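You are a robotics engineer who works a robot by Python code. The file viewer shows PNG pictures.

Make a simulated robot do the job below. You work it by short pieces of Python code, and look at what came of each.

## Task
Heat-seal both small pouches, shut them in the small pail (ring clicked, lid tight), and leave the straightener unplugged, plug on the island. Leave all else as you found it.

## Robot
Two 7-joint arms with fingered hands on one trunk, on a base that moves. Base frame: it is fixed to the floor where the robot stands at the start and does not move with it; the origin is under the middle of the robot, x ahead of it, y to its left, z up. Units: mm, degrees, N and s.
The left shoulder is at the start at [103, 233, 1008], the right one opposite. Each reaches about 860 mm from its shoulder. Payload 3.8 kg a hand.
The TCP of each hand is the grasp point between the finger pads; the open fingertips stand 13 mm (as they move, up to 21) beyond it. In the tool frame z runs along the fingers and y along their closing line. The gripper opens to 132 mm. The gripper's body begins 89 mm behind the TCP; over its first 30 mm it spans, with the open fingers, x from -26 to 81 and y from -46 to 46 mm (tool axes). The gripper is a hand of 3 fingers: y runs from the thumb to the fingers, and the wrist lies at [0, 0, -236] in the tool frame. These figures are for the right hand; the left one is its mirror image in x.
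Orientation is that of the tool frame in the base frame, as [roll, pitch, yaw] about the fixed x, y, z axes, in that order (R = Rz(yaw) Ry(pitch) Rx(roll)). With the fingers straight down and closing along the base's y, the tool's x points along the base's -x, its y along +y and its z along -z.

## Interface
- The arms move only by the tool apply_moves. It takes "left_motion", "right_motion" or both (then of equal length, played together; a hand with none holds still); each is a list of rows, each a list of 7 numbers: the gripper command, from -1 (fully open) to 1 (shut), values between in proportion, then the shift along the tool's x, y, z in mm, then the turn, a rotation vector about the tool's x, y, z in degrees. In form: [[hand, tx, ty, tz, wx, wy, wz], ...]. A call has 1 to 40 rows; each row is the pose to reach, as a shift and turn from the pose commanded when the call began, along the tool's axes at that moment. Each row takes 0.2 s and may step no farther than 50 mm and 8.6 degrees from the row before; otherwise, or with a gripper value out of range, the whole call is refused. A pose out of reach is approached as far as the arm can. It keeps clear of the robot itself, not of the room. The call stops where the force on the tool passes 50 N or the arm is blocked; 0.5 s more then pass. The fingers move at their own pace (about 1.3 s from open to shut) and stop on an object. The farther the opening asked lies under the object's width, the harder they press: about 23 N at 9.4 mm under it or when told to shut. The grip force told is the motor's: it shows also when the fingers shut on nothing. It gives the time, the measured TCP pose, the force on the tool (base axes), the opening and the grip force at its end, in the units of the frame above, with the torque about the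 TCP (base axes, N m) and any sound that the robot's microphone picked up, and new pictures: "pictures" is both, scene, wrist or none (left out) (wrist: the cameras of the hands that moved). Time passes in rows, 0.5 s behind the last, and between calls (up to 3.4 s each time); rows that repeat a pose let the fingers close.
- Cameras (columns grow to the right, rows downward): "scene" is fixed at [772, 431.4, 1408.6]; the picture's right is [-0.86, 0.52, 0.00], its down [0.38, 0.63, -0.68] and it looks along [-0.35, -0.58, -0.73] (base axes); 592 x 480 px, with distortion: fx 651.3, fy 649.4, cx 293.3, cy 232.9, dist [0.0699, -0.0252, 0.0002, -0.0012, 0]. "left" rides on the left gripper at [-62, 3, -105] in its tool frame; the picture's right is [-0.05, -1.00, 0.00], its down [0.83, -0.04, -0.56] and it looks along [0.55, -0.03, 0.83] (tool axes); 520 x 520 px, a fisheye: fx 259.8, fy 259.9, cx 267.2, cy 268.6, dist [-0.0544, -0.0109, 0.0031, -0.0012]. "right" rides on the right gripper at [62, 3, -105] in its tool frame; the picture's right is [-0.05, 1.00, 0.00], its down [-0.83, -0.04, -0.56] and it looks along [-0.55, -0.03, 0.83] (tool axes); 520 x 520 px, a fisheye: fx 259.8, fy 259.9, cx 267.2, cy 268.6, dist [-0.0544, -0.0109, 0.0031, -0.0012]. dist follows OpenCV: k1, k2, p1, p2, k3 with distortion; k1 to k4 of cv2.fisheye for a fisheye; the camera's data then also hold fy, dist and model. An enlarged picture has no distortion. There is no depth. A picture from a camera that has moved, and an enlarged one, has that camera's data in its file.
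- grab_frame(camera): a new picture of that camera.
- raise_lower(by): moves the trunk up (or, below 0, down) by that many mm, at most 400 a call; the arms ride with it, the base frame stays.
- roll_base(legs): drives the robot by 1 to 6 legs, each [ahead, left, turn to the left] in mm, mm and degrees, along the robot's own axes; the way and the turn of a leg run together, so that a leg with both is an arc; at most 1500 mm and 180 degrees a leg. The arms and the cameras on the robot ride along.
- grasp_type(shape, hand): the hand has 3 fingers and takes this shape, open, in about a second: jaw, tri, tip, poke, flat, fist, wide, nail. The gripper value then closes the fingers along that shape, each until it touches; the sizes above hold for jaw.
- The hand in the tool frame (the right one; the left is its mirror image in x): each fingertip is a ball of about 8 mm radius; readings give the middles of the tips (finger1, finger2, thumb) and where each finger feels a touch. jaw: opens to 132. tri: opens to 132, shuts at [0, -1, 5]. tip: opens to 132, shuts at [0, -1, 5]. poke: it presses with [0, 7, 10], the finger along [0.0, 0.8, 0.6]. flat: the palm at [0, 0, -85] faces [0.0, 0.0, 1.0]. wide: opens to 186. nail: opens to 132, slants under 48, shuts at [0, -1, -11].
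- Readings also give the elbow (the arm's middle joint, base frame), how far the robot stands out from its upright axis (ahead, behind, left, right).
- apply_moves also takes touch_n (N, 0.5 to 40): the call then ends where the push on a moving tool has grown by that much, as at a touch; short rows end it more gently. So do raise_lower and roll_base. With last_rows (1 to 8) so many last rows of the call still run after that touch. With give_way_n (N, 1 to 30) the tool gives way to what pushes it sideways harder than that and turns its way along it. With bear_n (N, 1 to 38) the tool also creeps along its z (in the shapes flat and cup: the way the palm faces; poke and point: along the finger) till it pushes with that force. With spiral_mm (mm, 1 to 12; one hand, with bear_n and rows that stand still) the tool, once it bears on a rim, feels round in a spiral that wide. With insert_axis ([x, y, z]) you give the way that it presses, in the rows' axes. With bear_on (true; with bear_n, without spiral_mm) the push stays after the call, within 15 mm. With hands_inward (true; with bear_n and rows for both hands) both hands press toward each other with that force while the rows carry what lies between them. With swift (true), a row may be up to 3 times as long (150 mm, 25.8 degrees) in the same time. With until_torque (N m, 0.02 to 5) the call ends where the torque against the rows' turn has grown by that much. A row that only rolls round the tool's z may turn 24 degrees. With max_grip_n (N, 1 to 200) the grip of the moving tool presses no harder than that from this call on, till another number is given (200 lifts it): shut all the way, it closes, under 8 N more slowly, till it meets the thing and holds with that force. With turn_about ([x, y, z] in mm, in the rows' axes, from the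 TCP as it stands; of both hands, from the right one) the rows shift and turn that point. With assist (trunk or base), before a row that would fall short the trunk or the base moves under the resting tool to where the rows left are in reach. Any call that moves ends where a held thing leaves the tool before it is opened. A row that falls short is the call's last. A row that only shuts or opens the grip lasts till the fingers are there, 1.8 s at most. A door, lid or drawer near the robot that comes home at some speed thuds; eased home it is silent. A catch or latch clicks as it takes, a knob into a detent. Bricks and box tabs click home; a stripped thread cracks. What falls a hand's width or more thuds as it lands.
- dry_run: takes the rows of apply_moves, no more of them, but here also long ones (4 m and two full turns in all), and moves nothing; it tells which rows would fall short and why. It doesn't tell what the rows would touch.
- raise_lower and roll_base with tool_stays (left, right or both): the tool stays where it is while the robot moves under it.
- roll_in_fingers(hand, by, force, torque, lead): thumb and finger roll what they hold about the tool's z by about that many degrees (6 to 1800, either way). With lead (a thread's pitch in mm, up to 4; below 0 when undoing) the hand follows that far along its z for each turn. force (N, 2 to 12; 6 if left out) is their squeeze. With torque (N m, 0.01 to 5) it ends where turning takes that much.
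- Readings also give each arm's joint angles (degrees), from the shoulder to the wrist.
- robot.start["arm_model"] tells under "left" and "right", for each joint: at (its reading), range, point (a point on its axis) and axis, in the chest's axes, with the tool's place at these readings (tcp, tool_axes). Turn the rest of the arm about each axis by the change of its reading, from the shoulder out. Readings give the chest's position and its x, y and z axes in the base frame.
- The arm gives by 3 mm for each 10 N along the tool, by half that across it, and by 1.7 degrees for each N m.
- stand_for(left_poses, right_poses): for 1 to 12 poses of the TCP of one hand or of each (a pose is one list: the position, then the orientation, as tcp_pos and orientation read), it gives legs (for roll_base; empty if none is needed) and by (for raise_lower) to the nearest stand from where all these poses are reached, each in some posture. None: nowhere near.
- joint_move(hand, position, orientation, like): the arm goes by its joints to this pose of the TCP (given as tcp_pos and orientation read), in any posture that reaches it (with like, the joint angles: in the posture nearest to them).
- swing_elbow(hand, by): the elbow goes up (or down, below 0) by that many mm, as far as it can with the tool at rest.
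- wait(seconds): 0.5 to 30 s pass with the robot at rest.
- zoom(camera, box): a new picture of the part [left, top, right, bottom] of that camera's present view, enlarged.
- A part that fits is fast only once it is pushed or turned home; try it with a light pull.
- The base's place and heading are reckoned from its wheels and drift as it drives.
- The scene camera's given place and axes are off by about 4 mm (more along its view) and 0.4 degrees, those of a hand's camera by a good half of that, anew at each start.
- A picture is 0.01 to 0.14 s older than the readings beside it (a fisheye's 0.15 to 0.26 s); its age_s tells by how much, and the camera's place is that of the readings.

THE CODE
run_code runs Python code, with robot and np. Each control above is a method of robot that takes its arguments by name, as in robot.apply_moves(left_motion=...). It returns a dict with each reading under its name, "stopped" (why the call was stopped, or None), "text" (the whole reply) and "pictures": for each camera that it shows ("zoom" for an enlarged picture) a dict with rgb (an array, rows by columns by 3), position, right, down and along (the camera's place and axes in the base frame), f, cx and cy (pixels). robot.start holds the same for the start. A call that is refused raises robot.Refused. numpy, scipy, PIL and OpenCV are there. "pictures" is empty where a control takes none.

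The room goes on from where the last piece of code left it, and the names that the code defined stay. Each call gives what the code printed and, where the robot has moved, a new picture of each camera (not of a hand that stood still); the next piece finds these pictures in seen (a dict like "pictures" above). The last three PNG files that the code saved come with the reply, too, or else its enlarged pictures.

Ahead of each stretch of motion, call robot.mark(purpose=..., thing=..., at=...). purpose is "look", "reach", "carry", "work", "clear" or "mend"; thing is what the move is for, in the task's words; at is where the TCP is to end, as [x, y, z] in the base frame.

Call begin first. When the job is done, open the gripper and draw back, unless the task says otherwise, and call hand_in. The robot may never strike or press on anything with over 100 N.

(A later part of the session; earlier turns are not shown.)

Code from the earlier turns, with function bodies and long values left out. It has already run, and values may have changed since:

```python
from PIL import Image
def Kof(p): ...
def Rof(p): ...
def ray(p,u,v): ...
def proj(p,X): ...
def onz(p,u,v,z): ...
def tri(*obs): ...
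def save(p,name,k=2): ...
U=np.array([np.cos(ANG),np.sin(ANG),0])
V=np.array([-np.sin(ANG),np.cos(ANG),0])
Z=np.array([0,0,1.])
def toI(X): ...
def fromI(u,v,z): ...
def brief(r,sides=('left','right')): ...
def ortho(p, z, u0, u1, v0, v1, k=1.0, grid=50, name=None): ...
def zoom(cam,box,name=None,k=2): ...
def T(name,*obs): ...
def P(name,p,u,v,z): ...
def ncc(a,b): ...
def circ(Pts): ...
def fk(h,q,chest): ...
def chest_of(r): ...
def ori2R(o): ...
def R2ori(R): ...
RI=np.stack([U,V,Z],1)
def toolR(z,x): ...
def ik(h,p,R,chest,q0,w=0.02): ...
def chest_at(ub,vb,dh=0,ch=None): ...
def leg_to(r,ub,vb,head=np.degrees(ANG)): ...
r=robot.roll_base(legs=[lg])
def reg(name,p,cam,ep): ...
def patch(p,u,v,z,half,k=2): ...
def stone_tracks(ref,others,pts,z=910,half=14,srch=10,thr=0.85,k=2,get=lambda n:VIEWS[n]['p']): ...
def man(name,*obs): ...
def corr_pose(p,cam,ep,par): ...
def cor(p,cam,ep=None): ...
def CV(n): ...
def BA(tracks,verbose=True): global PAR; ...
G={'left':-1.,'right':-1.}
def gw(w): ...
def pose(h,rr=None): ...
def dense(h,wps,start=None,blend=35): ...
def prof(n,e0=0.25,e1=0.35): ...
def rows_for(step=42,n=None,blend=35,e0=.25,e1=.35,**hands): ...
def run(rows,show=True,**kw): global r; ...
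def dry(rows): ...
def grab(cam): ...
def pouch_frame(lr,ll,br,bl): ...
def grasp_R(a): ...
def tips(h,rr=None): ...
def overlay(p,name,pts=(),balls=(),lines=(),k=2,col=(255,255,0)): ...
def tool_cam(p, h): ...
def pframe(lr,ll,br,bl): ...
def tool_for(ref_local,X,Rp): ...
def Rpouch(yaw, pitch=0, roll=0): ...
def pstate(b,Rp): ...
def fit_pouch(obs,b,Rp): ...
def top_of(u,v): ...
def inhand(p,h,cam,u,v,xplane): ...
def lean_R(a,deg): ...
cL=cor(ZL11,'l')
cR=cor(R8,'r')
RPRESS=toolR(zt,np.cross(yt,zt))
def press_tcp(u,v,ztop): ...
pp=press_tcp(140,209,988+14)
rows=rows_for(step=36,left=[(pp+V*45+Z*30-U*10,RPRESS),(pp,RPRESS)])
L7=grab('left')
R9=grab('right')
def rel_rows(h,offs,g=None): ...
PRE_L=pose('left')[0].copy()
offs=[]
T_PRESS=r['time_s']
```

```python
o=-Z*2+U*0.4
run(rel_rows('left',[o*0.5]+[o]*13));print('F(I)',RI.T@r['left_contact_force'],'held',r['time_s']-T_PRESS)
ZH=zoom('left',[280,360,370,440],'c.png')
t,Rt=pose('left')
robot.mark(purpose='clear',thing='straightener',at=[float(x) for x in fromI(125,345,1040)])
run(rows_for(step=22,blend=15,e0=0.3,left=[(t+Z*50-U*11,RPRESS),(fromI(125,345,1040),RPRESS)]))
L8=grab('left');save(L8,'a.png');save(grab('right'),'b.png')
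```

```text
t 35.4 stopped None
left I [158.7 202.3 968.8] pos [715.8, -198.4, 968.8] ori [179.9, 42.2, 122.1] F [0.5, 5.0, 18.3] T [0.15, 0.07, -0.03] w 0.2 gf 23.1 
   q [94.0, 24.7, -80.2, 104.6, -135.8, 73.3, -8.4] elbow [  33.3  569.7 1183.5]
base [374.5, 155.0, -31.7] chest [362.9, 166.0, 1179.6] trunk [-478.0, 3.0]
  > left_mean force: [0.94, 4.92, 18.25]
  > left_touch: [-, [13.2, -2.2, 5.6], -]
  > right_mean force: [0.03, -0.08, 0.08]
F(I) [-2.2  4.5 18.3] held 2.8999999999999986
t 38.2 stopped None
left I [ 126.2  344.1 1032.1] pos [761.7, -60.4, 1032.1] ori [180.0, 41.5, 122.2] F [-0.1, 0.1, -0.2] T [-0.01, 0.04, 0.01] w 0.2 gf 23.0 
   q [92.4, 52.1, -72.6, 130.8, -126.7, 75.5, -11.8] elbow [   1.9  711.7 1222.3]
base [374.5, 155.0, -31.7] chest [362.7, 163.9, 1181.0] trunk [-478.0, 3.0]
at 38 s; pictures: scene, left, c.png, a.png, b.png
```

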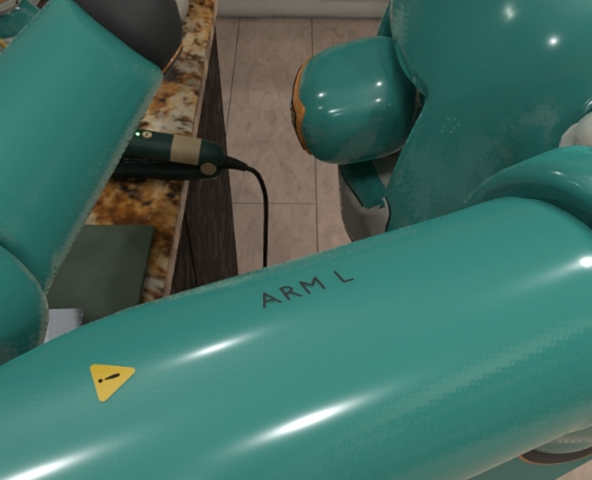

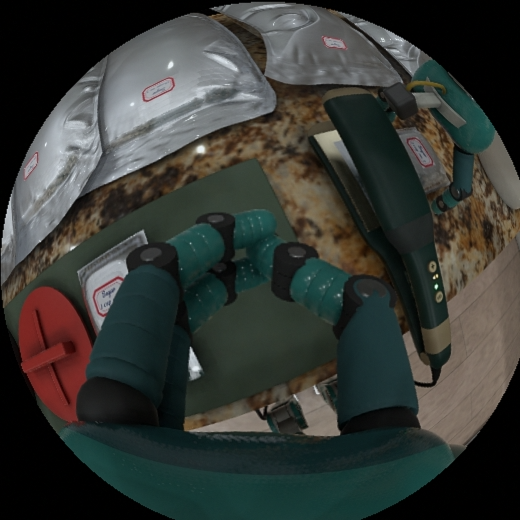

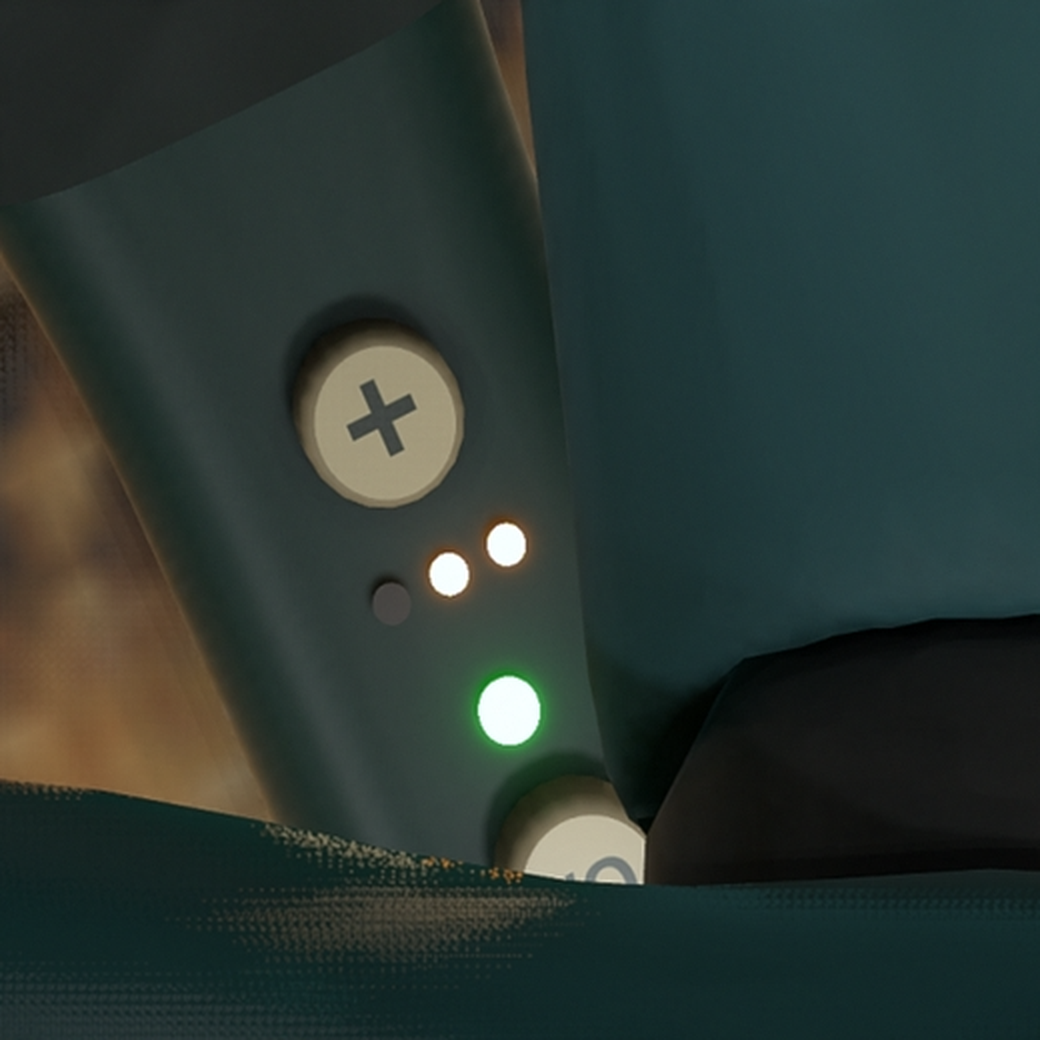

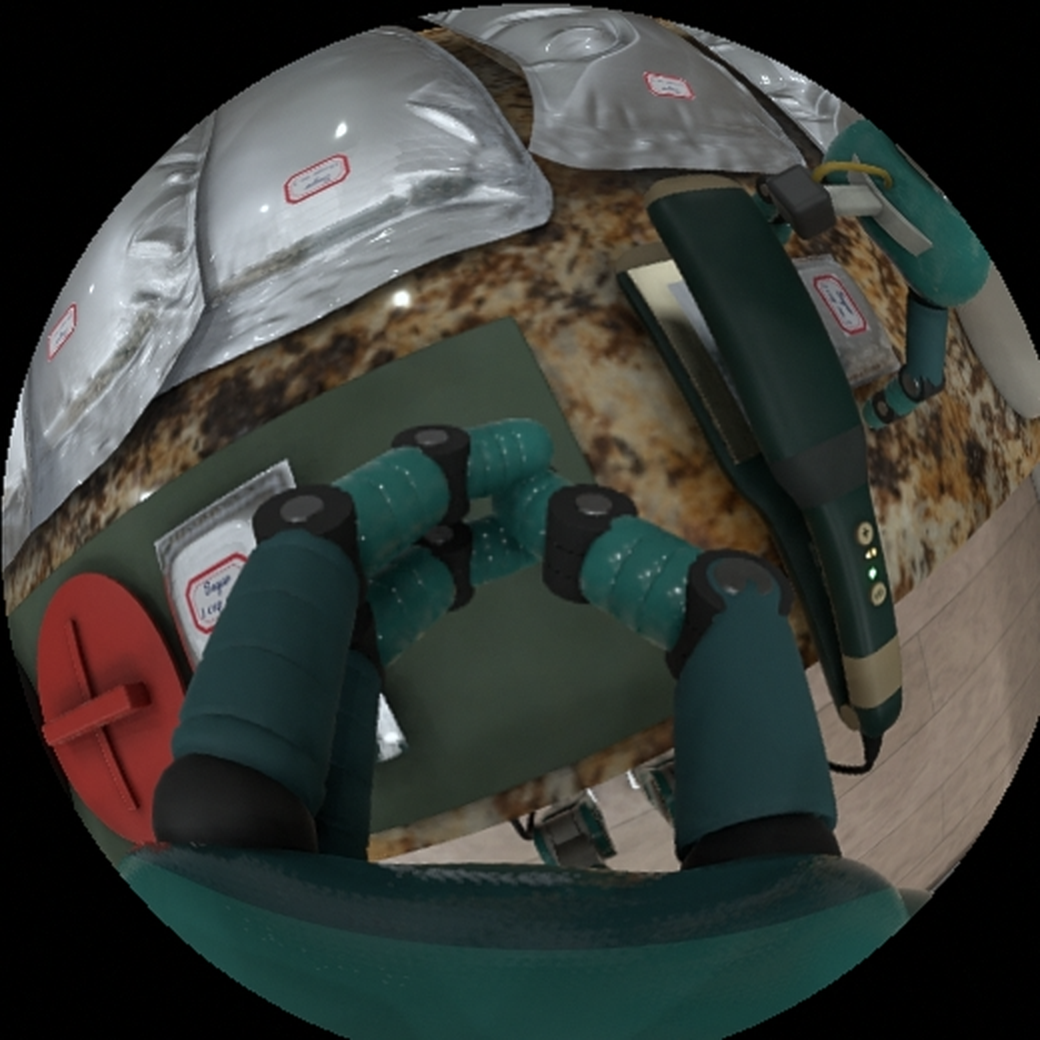

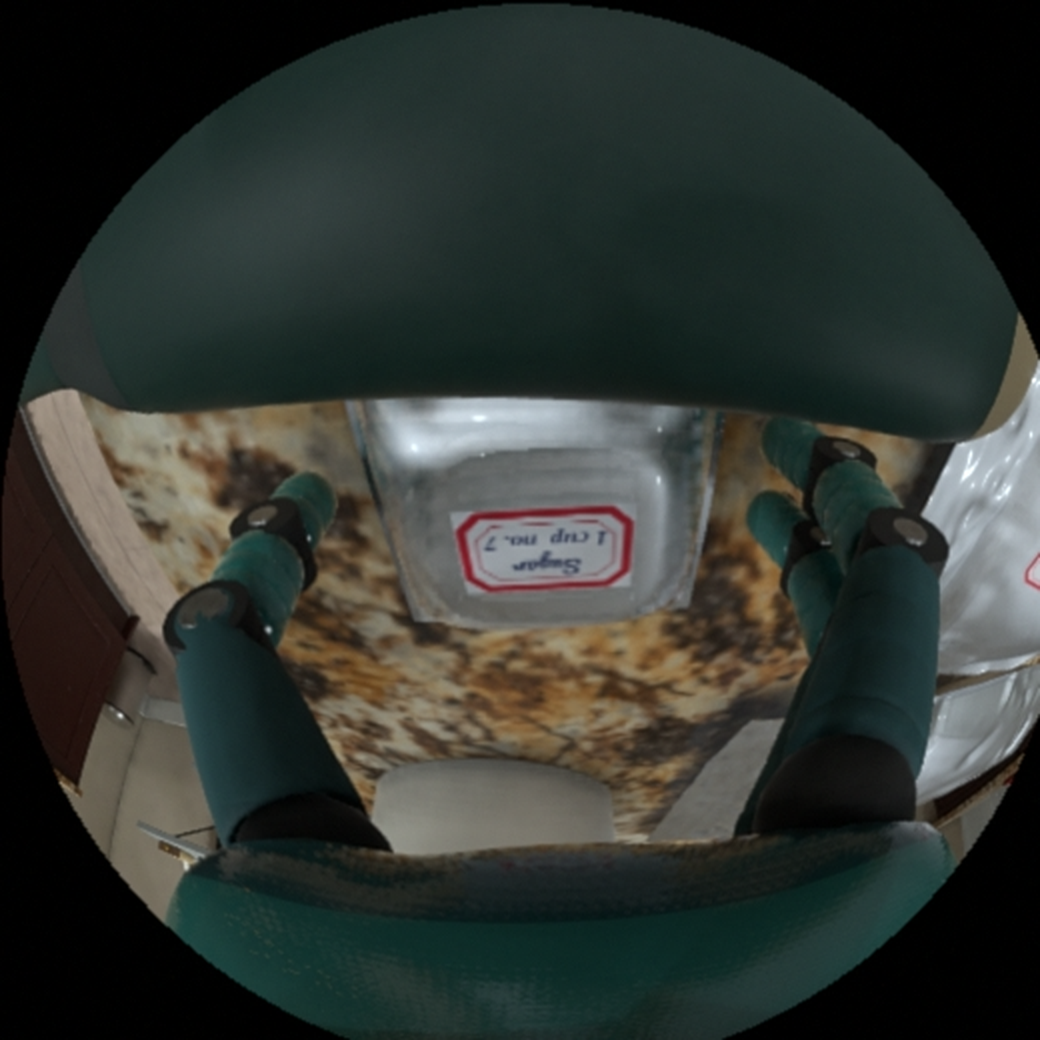

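```python
ZL12=zoom('left',[315,125,385,215],'a.png')
a=np.clip((ZL12['rgb'].astype(float)/255)**0.6*300,0,255).astype(np.uint8);Image.fromarray(a).resize((1040,1040),Image.LANCZOS).save('b.png')
```

```text
at 38 s; pictures: a.png, b.png
```

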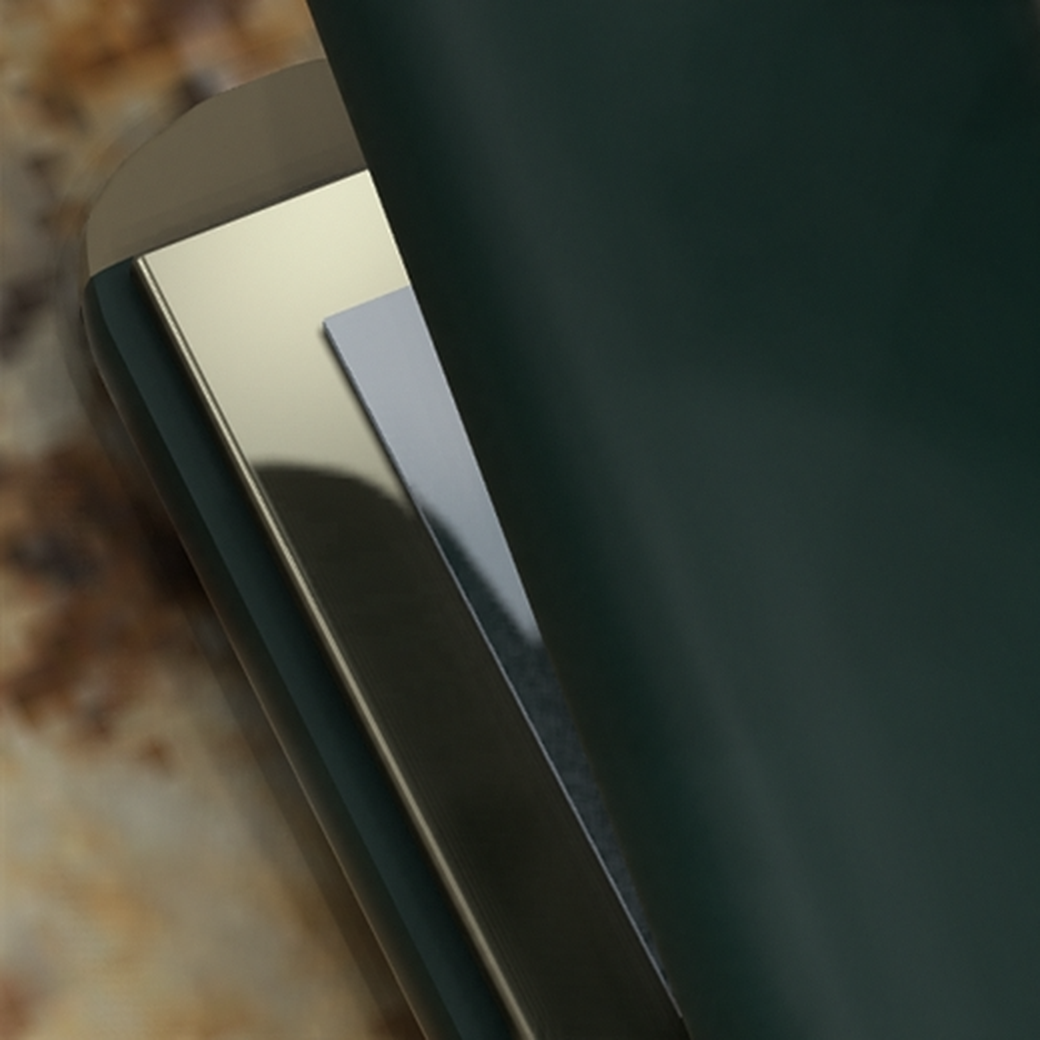

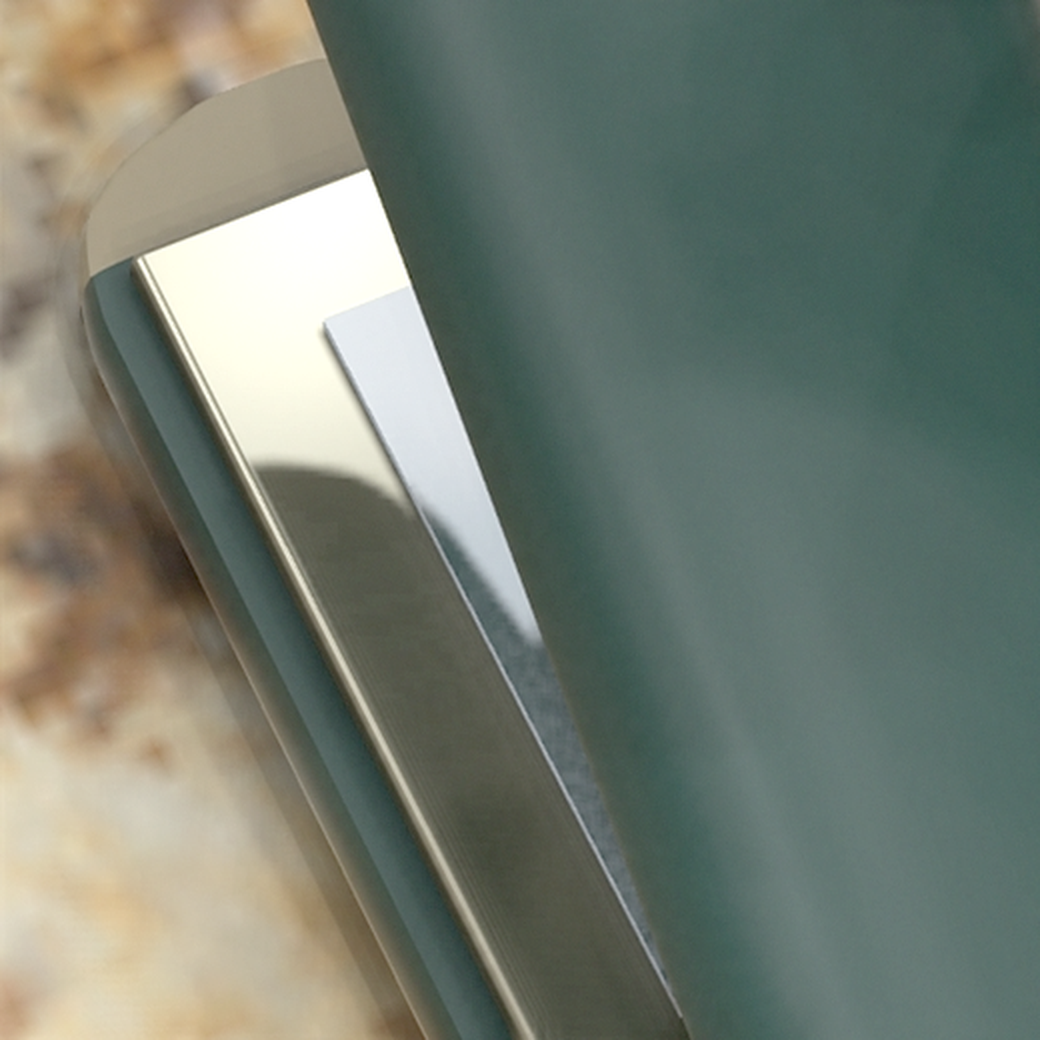

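```python
robot.mark(purpose='look',thing='seal of small pouch no. 7',at=[float(x) for x in fromI(130,470,1035)])
run(rows_for(step=42,left=[(fromI(130,470,1035),RPRESS)]))
def zoom_at(cam,X,half,name=None,base=None,k=2):
    p=base or grab(cam);c=proj(cor(p,cam[0]),X)[0];H,W=p['rgb'].shape[:2]
    b=[max(0,c[0]-half),max(0,c[1]-half),min(W,c[0]+half),min(H,c[1]+half)]
    return zoom(cam,[int(x) for x in b],name,k)
ZL13=zoom_at('left',fromI(176,205,933),36,'a.png')
a=np.clip((ZL13['rgb'].astype(float)/255)**0.6*300,0,255).astype(np.uint8);Image.fromarray(a).resize((1040,1040),Image.LANCZOS).save('b.png')
```

```text
t 39.5 stopped None
left I [ 129.1  469.2 1036. ] pos [829.2, 45.0, 1036.0] ori [-179.9, 41.7, 122.1] F [-0.2, 0.7, 0.2] T [0.02, -0.02, -0.01] w 0.2 gf 22.6 
   q [86.8, 78.9, -71.6, 138.1, -120.8, 60.0, -25.7] elbow [ -95.8  826.  1245.6]
base [374.5, 154.9, -31.7] chest [363.0, 163.1, 1179.6] trunk [-478.0, 3.0]
at 39 s; pictures: scene, left, a.png, b.png
```

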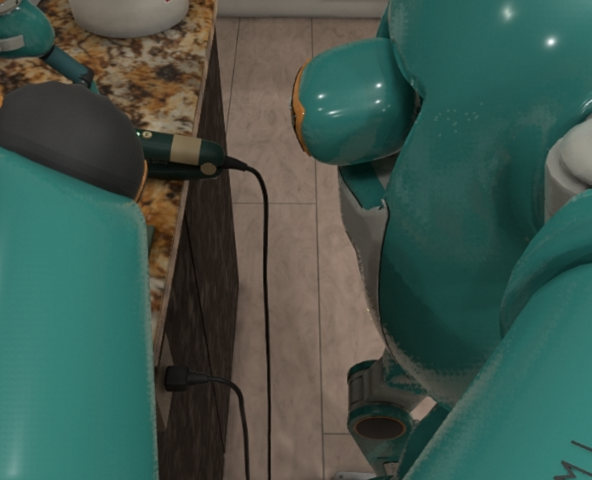

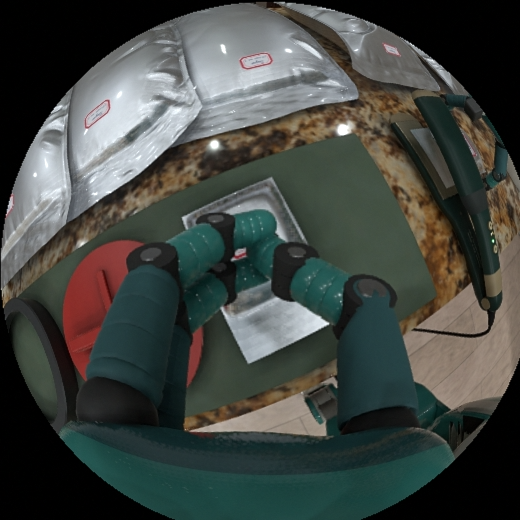

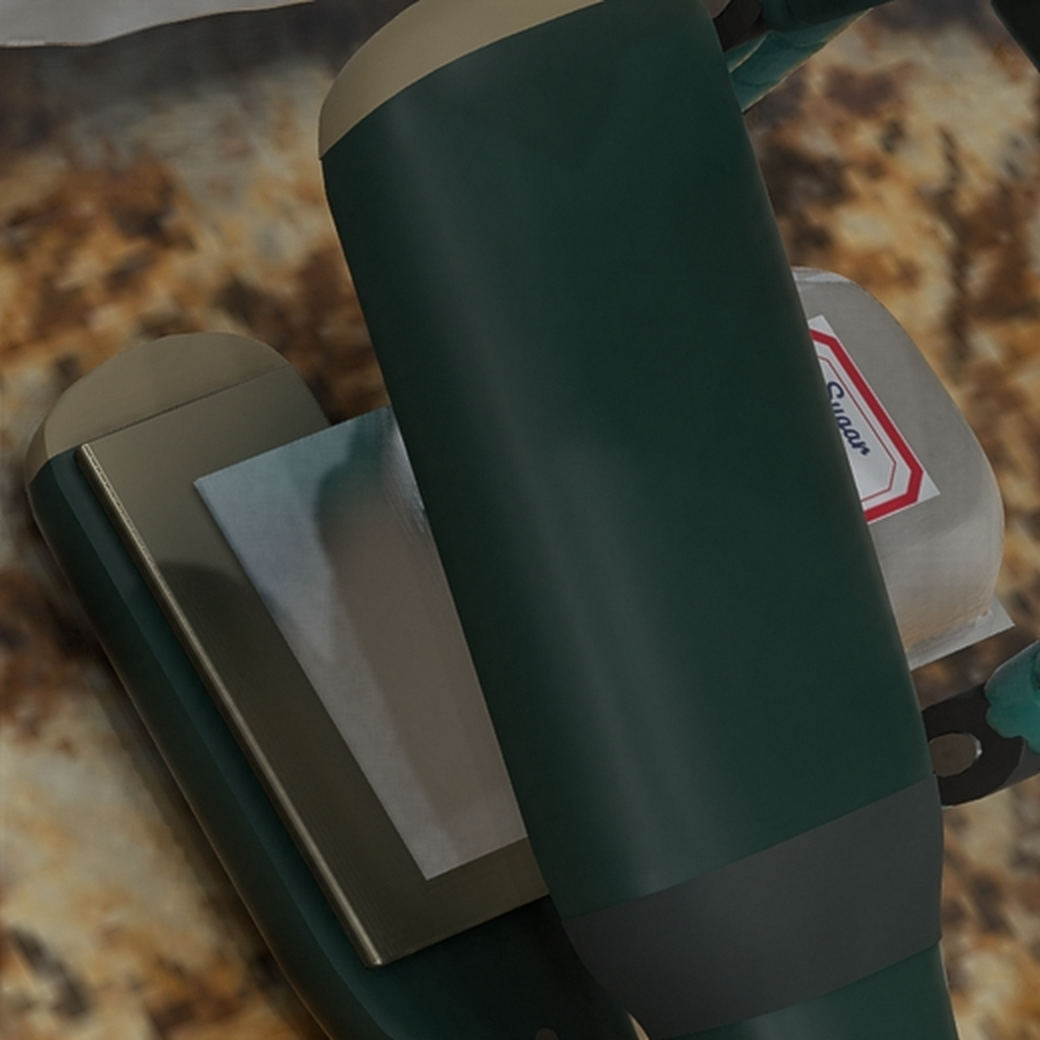

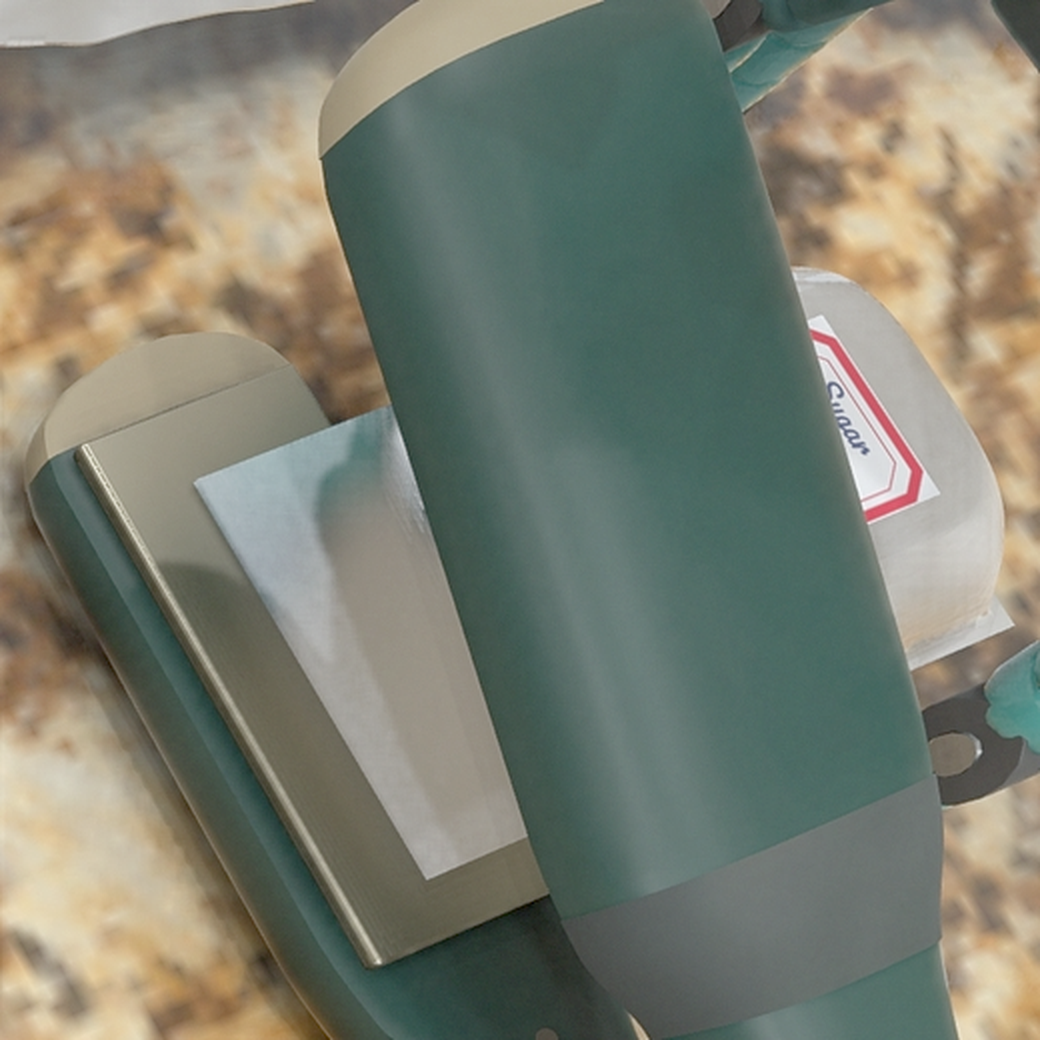

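```python
Lb=grab('left')
def enh(p,name,g=0.7,k=2):
    a=p['rgb'].astype(float);a=a/np.percentile(a,99.0);Image.fromarray(np.clip(a**g*255,0,255).astype(np.uint8)).resize((p['rgb'].shape[1]*k,p['rgb'].shape[0]*k),Image.LANCZOS).save(name)
za_=zoom_at('left',fromI(190,203,933),18,base=Lb);enh(za_,'a.png')
zb_=zoom_at('left',fromI(85,465,940),45,'b.png',base=Lb)
zc_=zoom_at('left',fromI(330,390,925),55,'c.png',base=Lb)
```

```text
at 39 s; pictures: a.png, b.png, c.png
```

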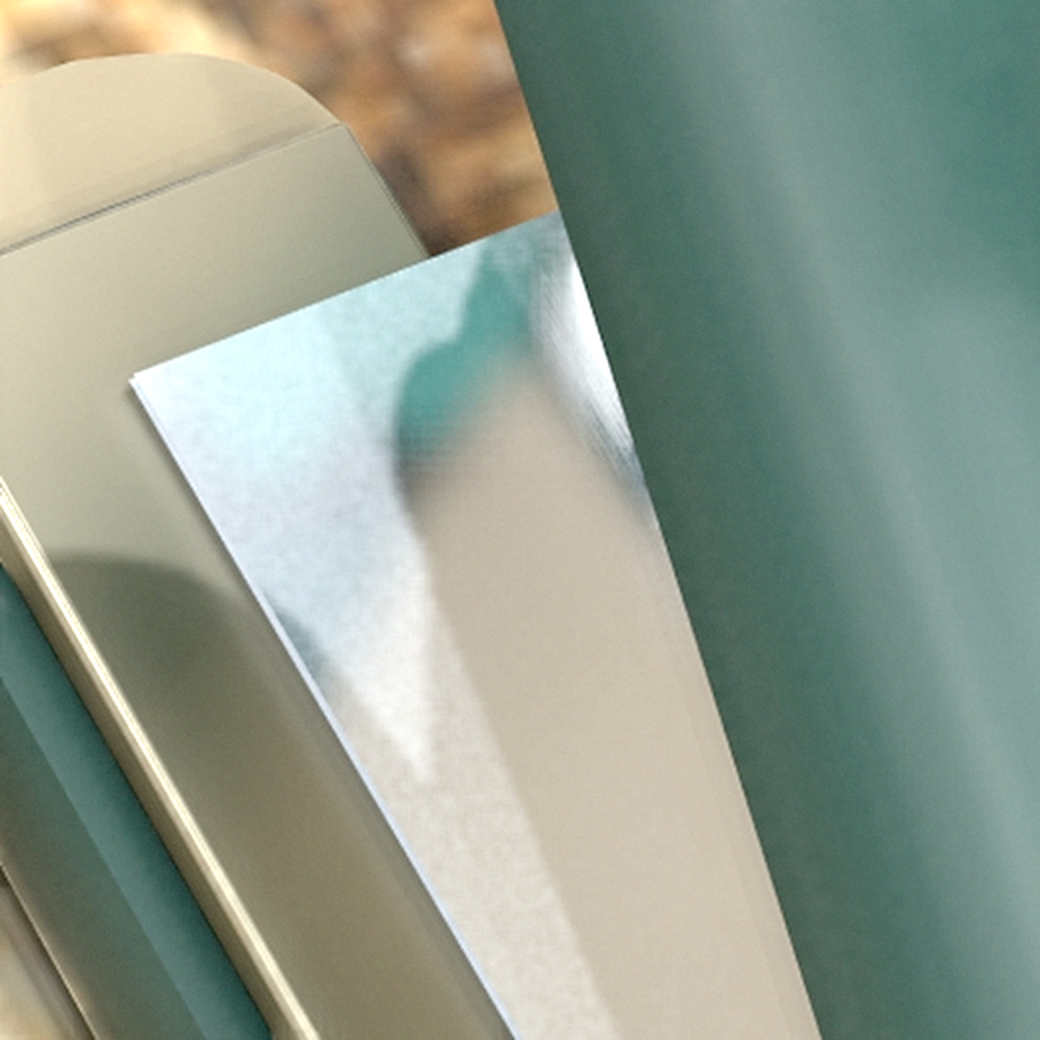

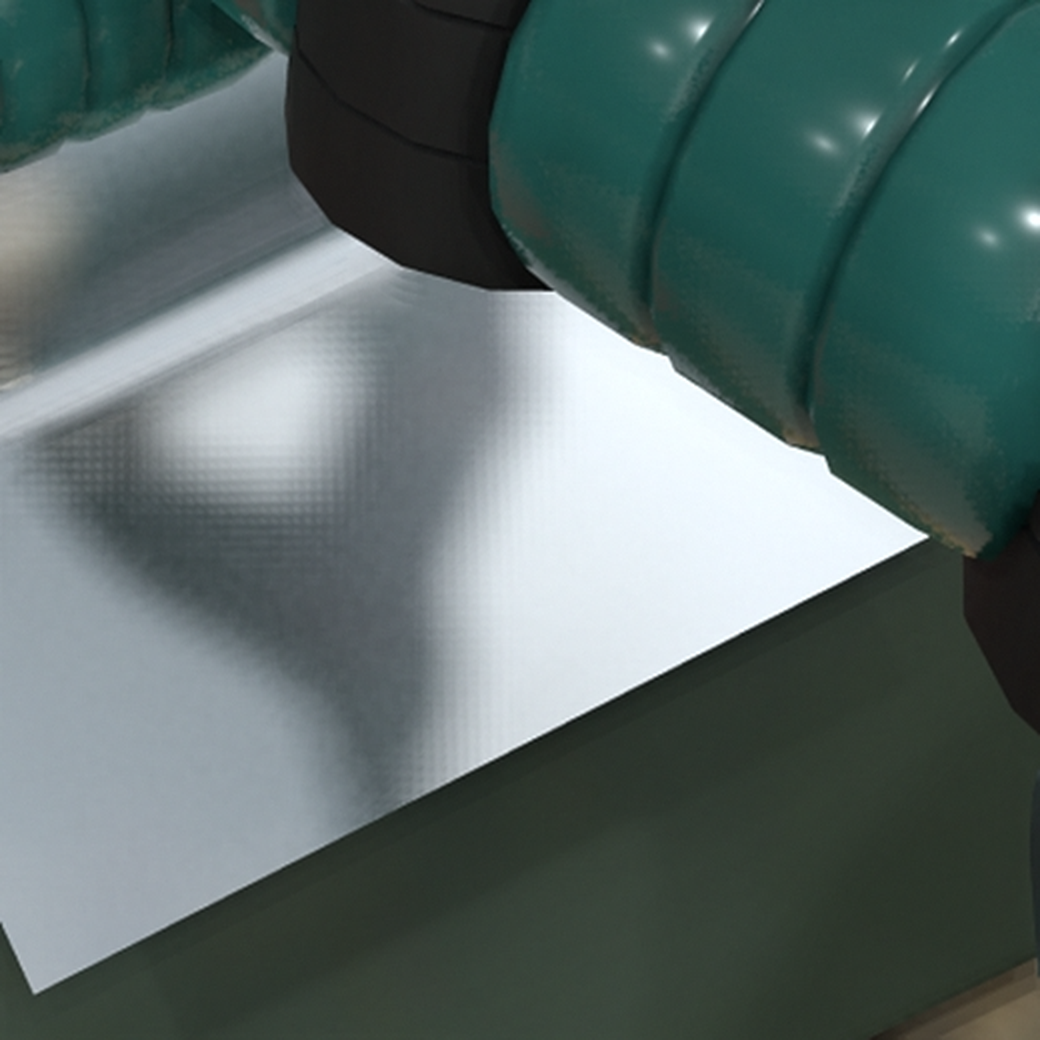

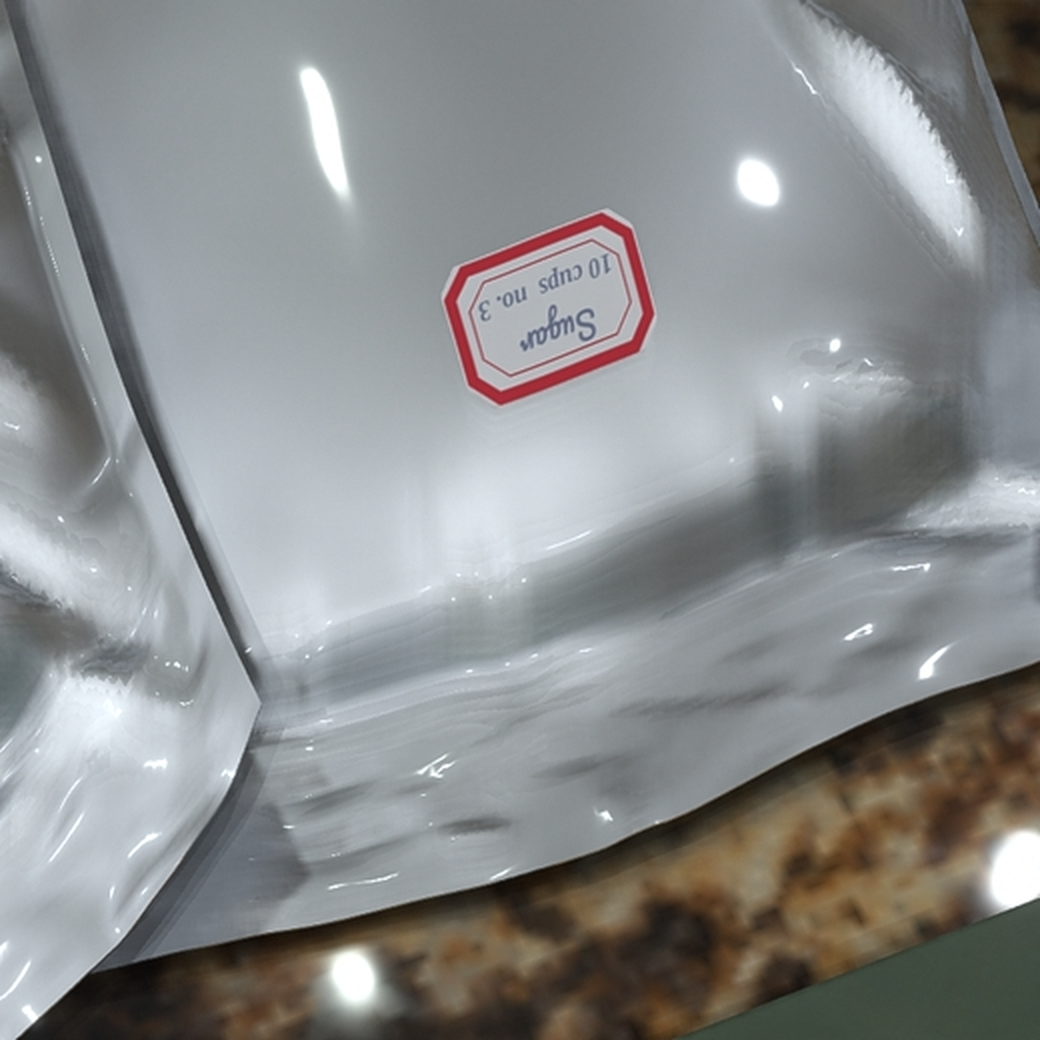

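```python
OPEN_T=fromI(146.5,206,1010);SHUT_T=fromI(157.5,205.5,971)
def press_rows(via,over):
    a=rows_for(step=40,blend=20,e1=0.5,left=via+[(OPEN_T+Z*22+V*25,RPRESS),(OPEN_T,RPRESS)])['left_motion']
    t,Rt=pose('left');rv=a[-1][4:]
    pts=[OPEN_T+(SHUT_T-OPEN_T)*f for f in (0.25,0.5,0.73,0.9,1.0)]+[SHUT_T+(-Z+U*0.2)*d for d in np.linspace(over/4,over,4)]
    return {'left_motion':a+[[1.]+[float(x) for x in Rt.T@(p-t)]+rv for p in pts]}
robot.mark(purpose='work',thing='straightener',at=[float(x) for x in SHUT_T])
run(press_rows([],17));T_PRESS=r['time_s']-1.1;print('F(I)',RI.T@r['left_contact_force'],toI(tips('left')))
r=robot.wait(seconds=4);print(r['time_s']-T_PRESS,RI.T@r['left_contact_force'],[l for l in r['text'].splitlines() if 'heard' in l or 'mean' in l])
Rb=grab('right');save(Rb,'a.png');zz=zoom('right',[150,120,400,230],'b.png')
```

```text
t 43.8 stopped None
left I [162.2 209.5 967.2] pos [722.5, -194.1, 967.2] ori [-179.8, 42.6, 122.5] F [3.3, 6.3, 31.2] T [0.18, 0.26, -0.07] w 0.2 gf 22.8 
   q [92.6, 25.5, -79.8, 104.7, -136.8, 72.9, -9.1] elbow [  34.5  575.4 1178.2]
base [374.5, 155.0, -31.7] chest [360.4, 167.3, 1180.3] trunk [-478.0, 3.0]
  > left_touch: [-, [13.0, -5.0, 4.8], -]
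  > heard: click
F(I) [-0.5  7.1 31.2] [[172.8 206.6 972.1]
 [152.6 210.2 959.7]
 [162.  207.3 966.7]]
5.100000000000001 [-1.1  6.4 28.3] ['left_mean force: [2.74, 6.02, 29.26]', 'right_mean force: [-0.06, 0.17, 0.11]']
at 48 s; pictures: scene, left, a.png, b.png
```

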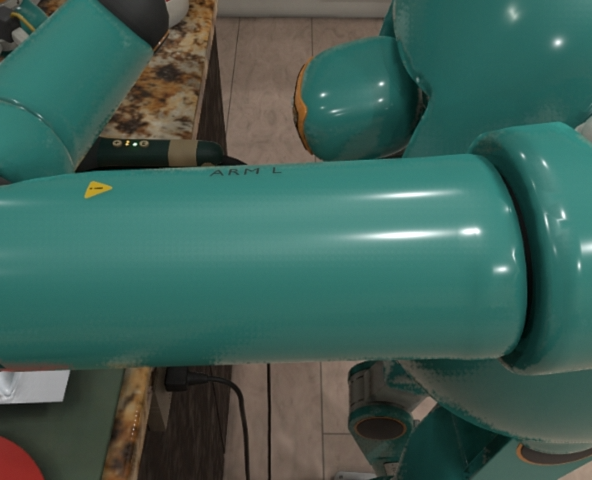

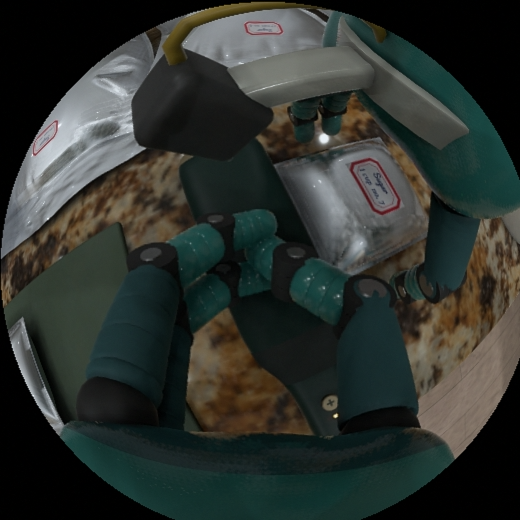

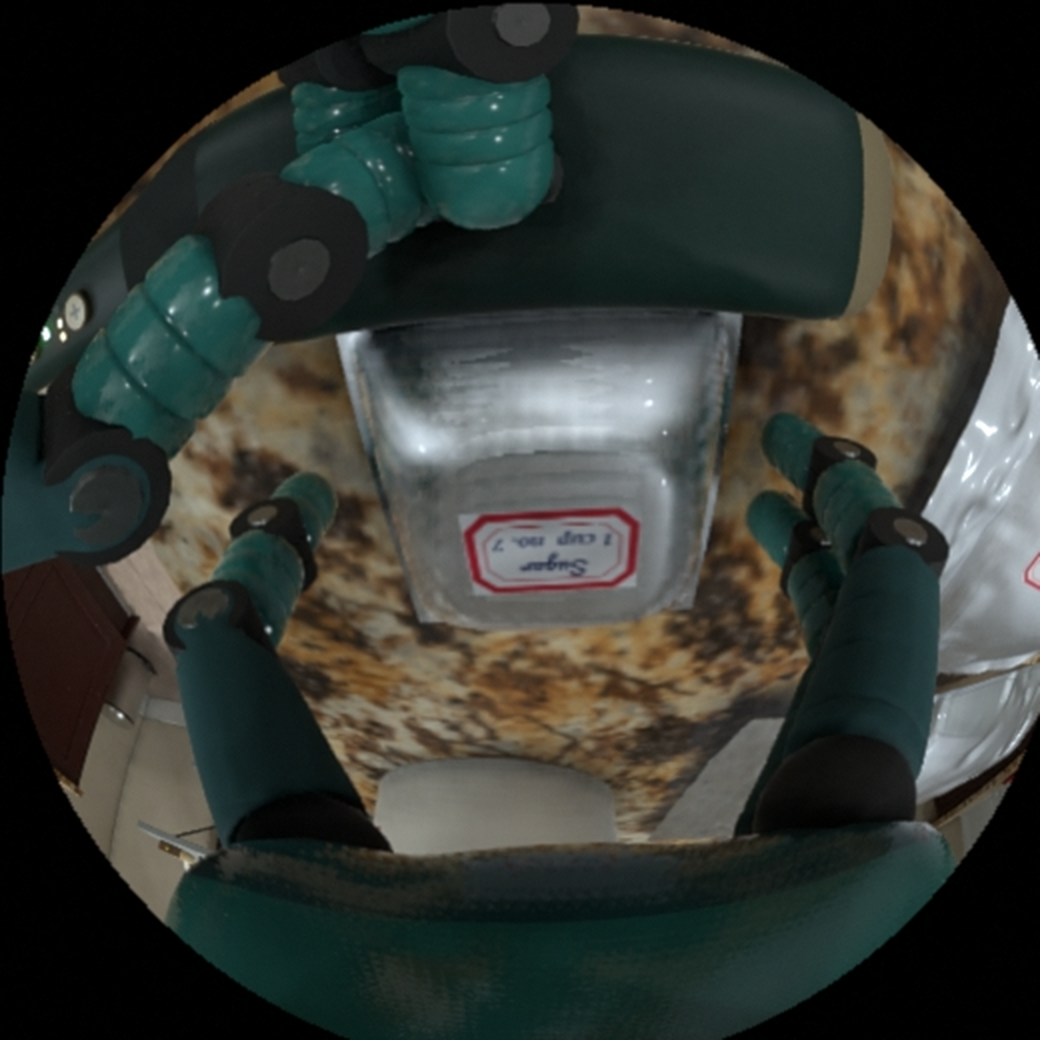

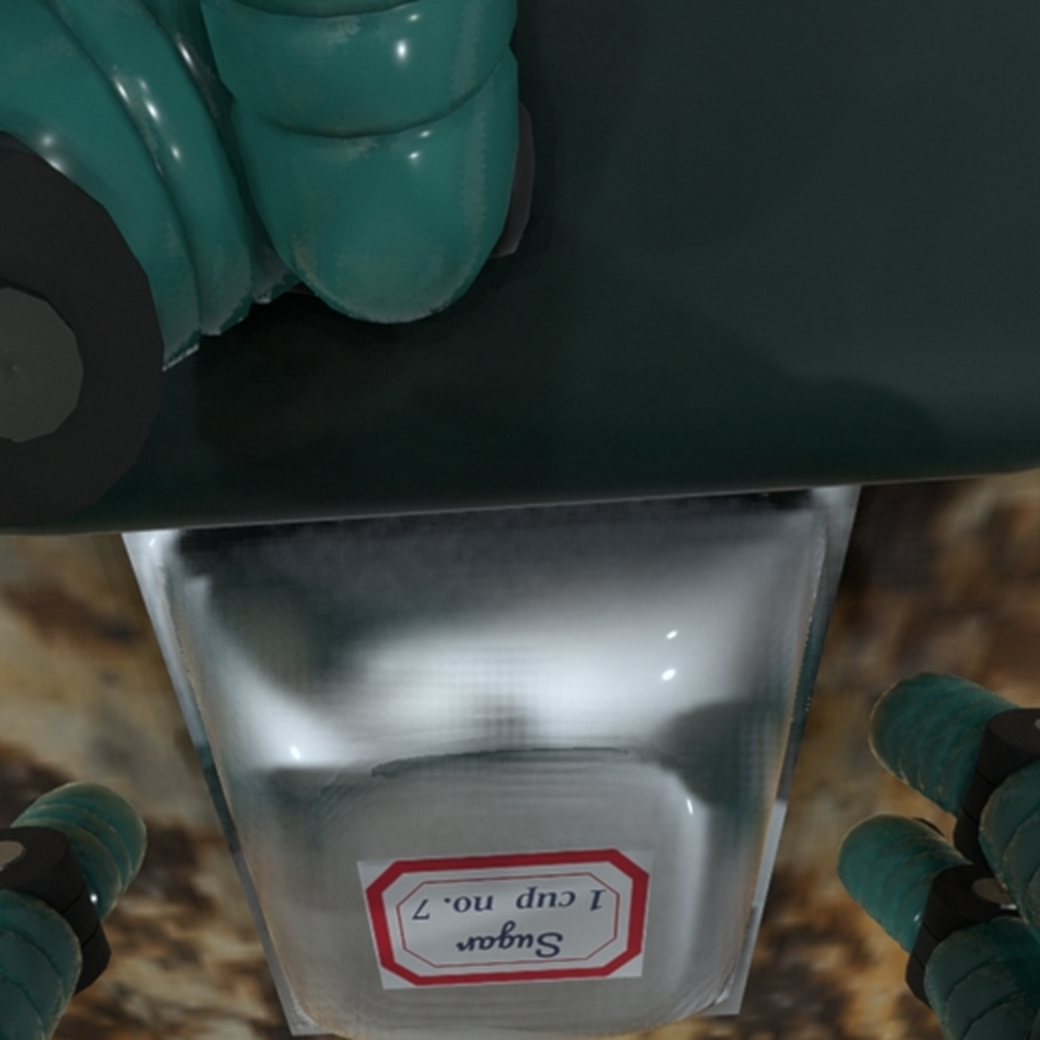

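```python
def rows_from(starts,**kw):
    global pose
    old=pose
    pose=lambda h,rr=None:(starts[h] if h in starts and rr is None else old(h,rr))
    try: return rows_for(**kw)
    finally: pose=old
r=robot.wait(seconds=3.5);print(r['time_s']-T_PRESS,RI.T@r['left_contact_force'],[l for l in r['text'].splitlines() if 'heard' in l or 'mean' in l])
CM=SHUT_T+(-Z+U*0.2)*17
robot.mark(purpose='clear',thing='straightener',at=[float(x) for x in fromI(135,385,985)])
run(rows_from({'left':(CM,RPRESS)},step=34,blend=15,e0=0.3,left=[(OPEN_T+Z*14,RPRESS),(fromI(140,270,1020),RPRESS),(fromI(135,385,985),RPRESS)]))
Lb=grab('left');za_=zoom_at('left',fromI(180,203,933),45,'a.png',base=Lb);enh(za_,'b.png')
```

```text
8.600000000000001 [-1.3  6.1 28.9] ['left_mean force: [2.43, 5.89, 28.1]', 'right_mean force: [-0.07, 0.05, -0.02]']
t 54.3 stopped None
left I [136.2 385.2 983.5] pos [791.6, -30.5, 983.5] ori [179.8, 41.9, 122.2] F [0.2, 0.9, -0.5] T [0.02, 0.0, 0.0] w 0.2 gf 22.7 
   q [86.1, 58.7, -77.7, 132.6, -135.1, 68.3, -13.2] elbow [ -21.   752.8 1202.2]
base [374.5, 155.0, -31.7] chest [362.8, 164.0, 1181.1] trunk [-478.0, 3.0]
at 54 s; pictures: scene, left, a.png, b.png
```

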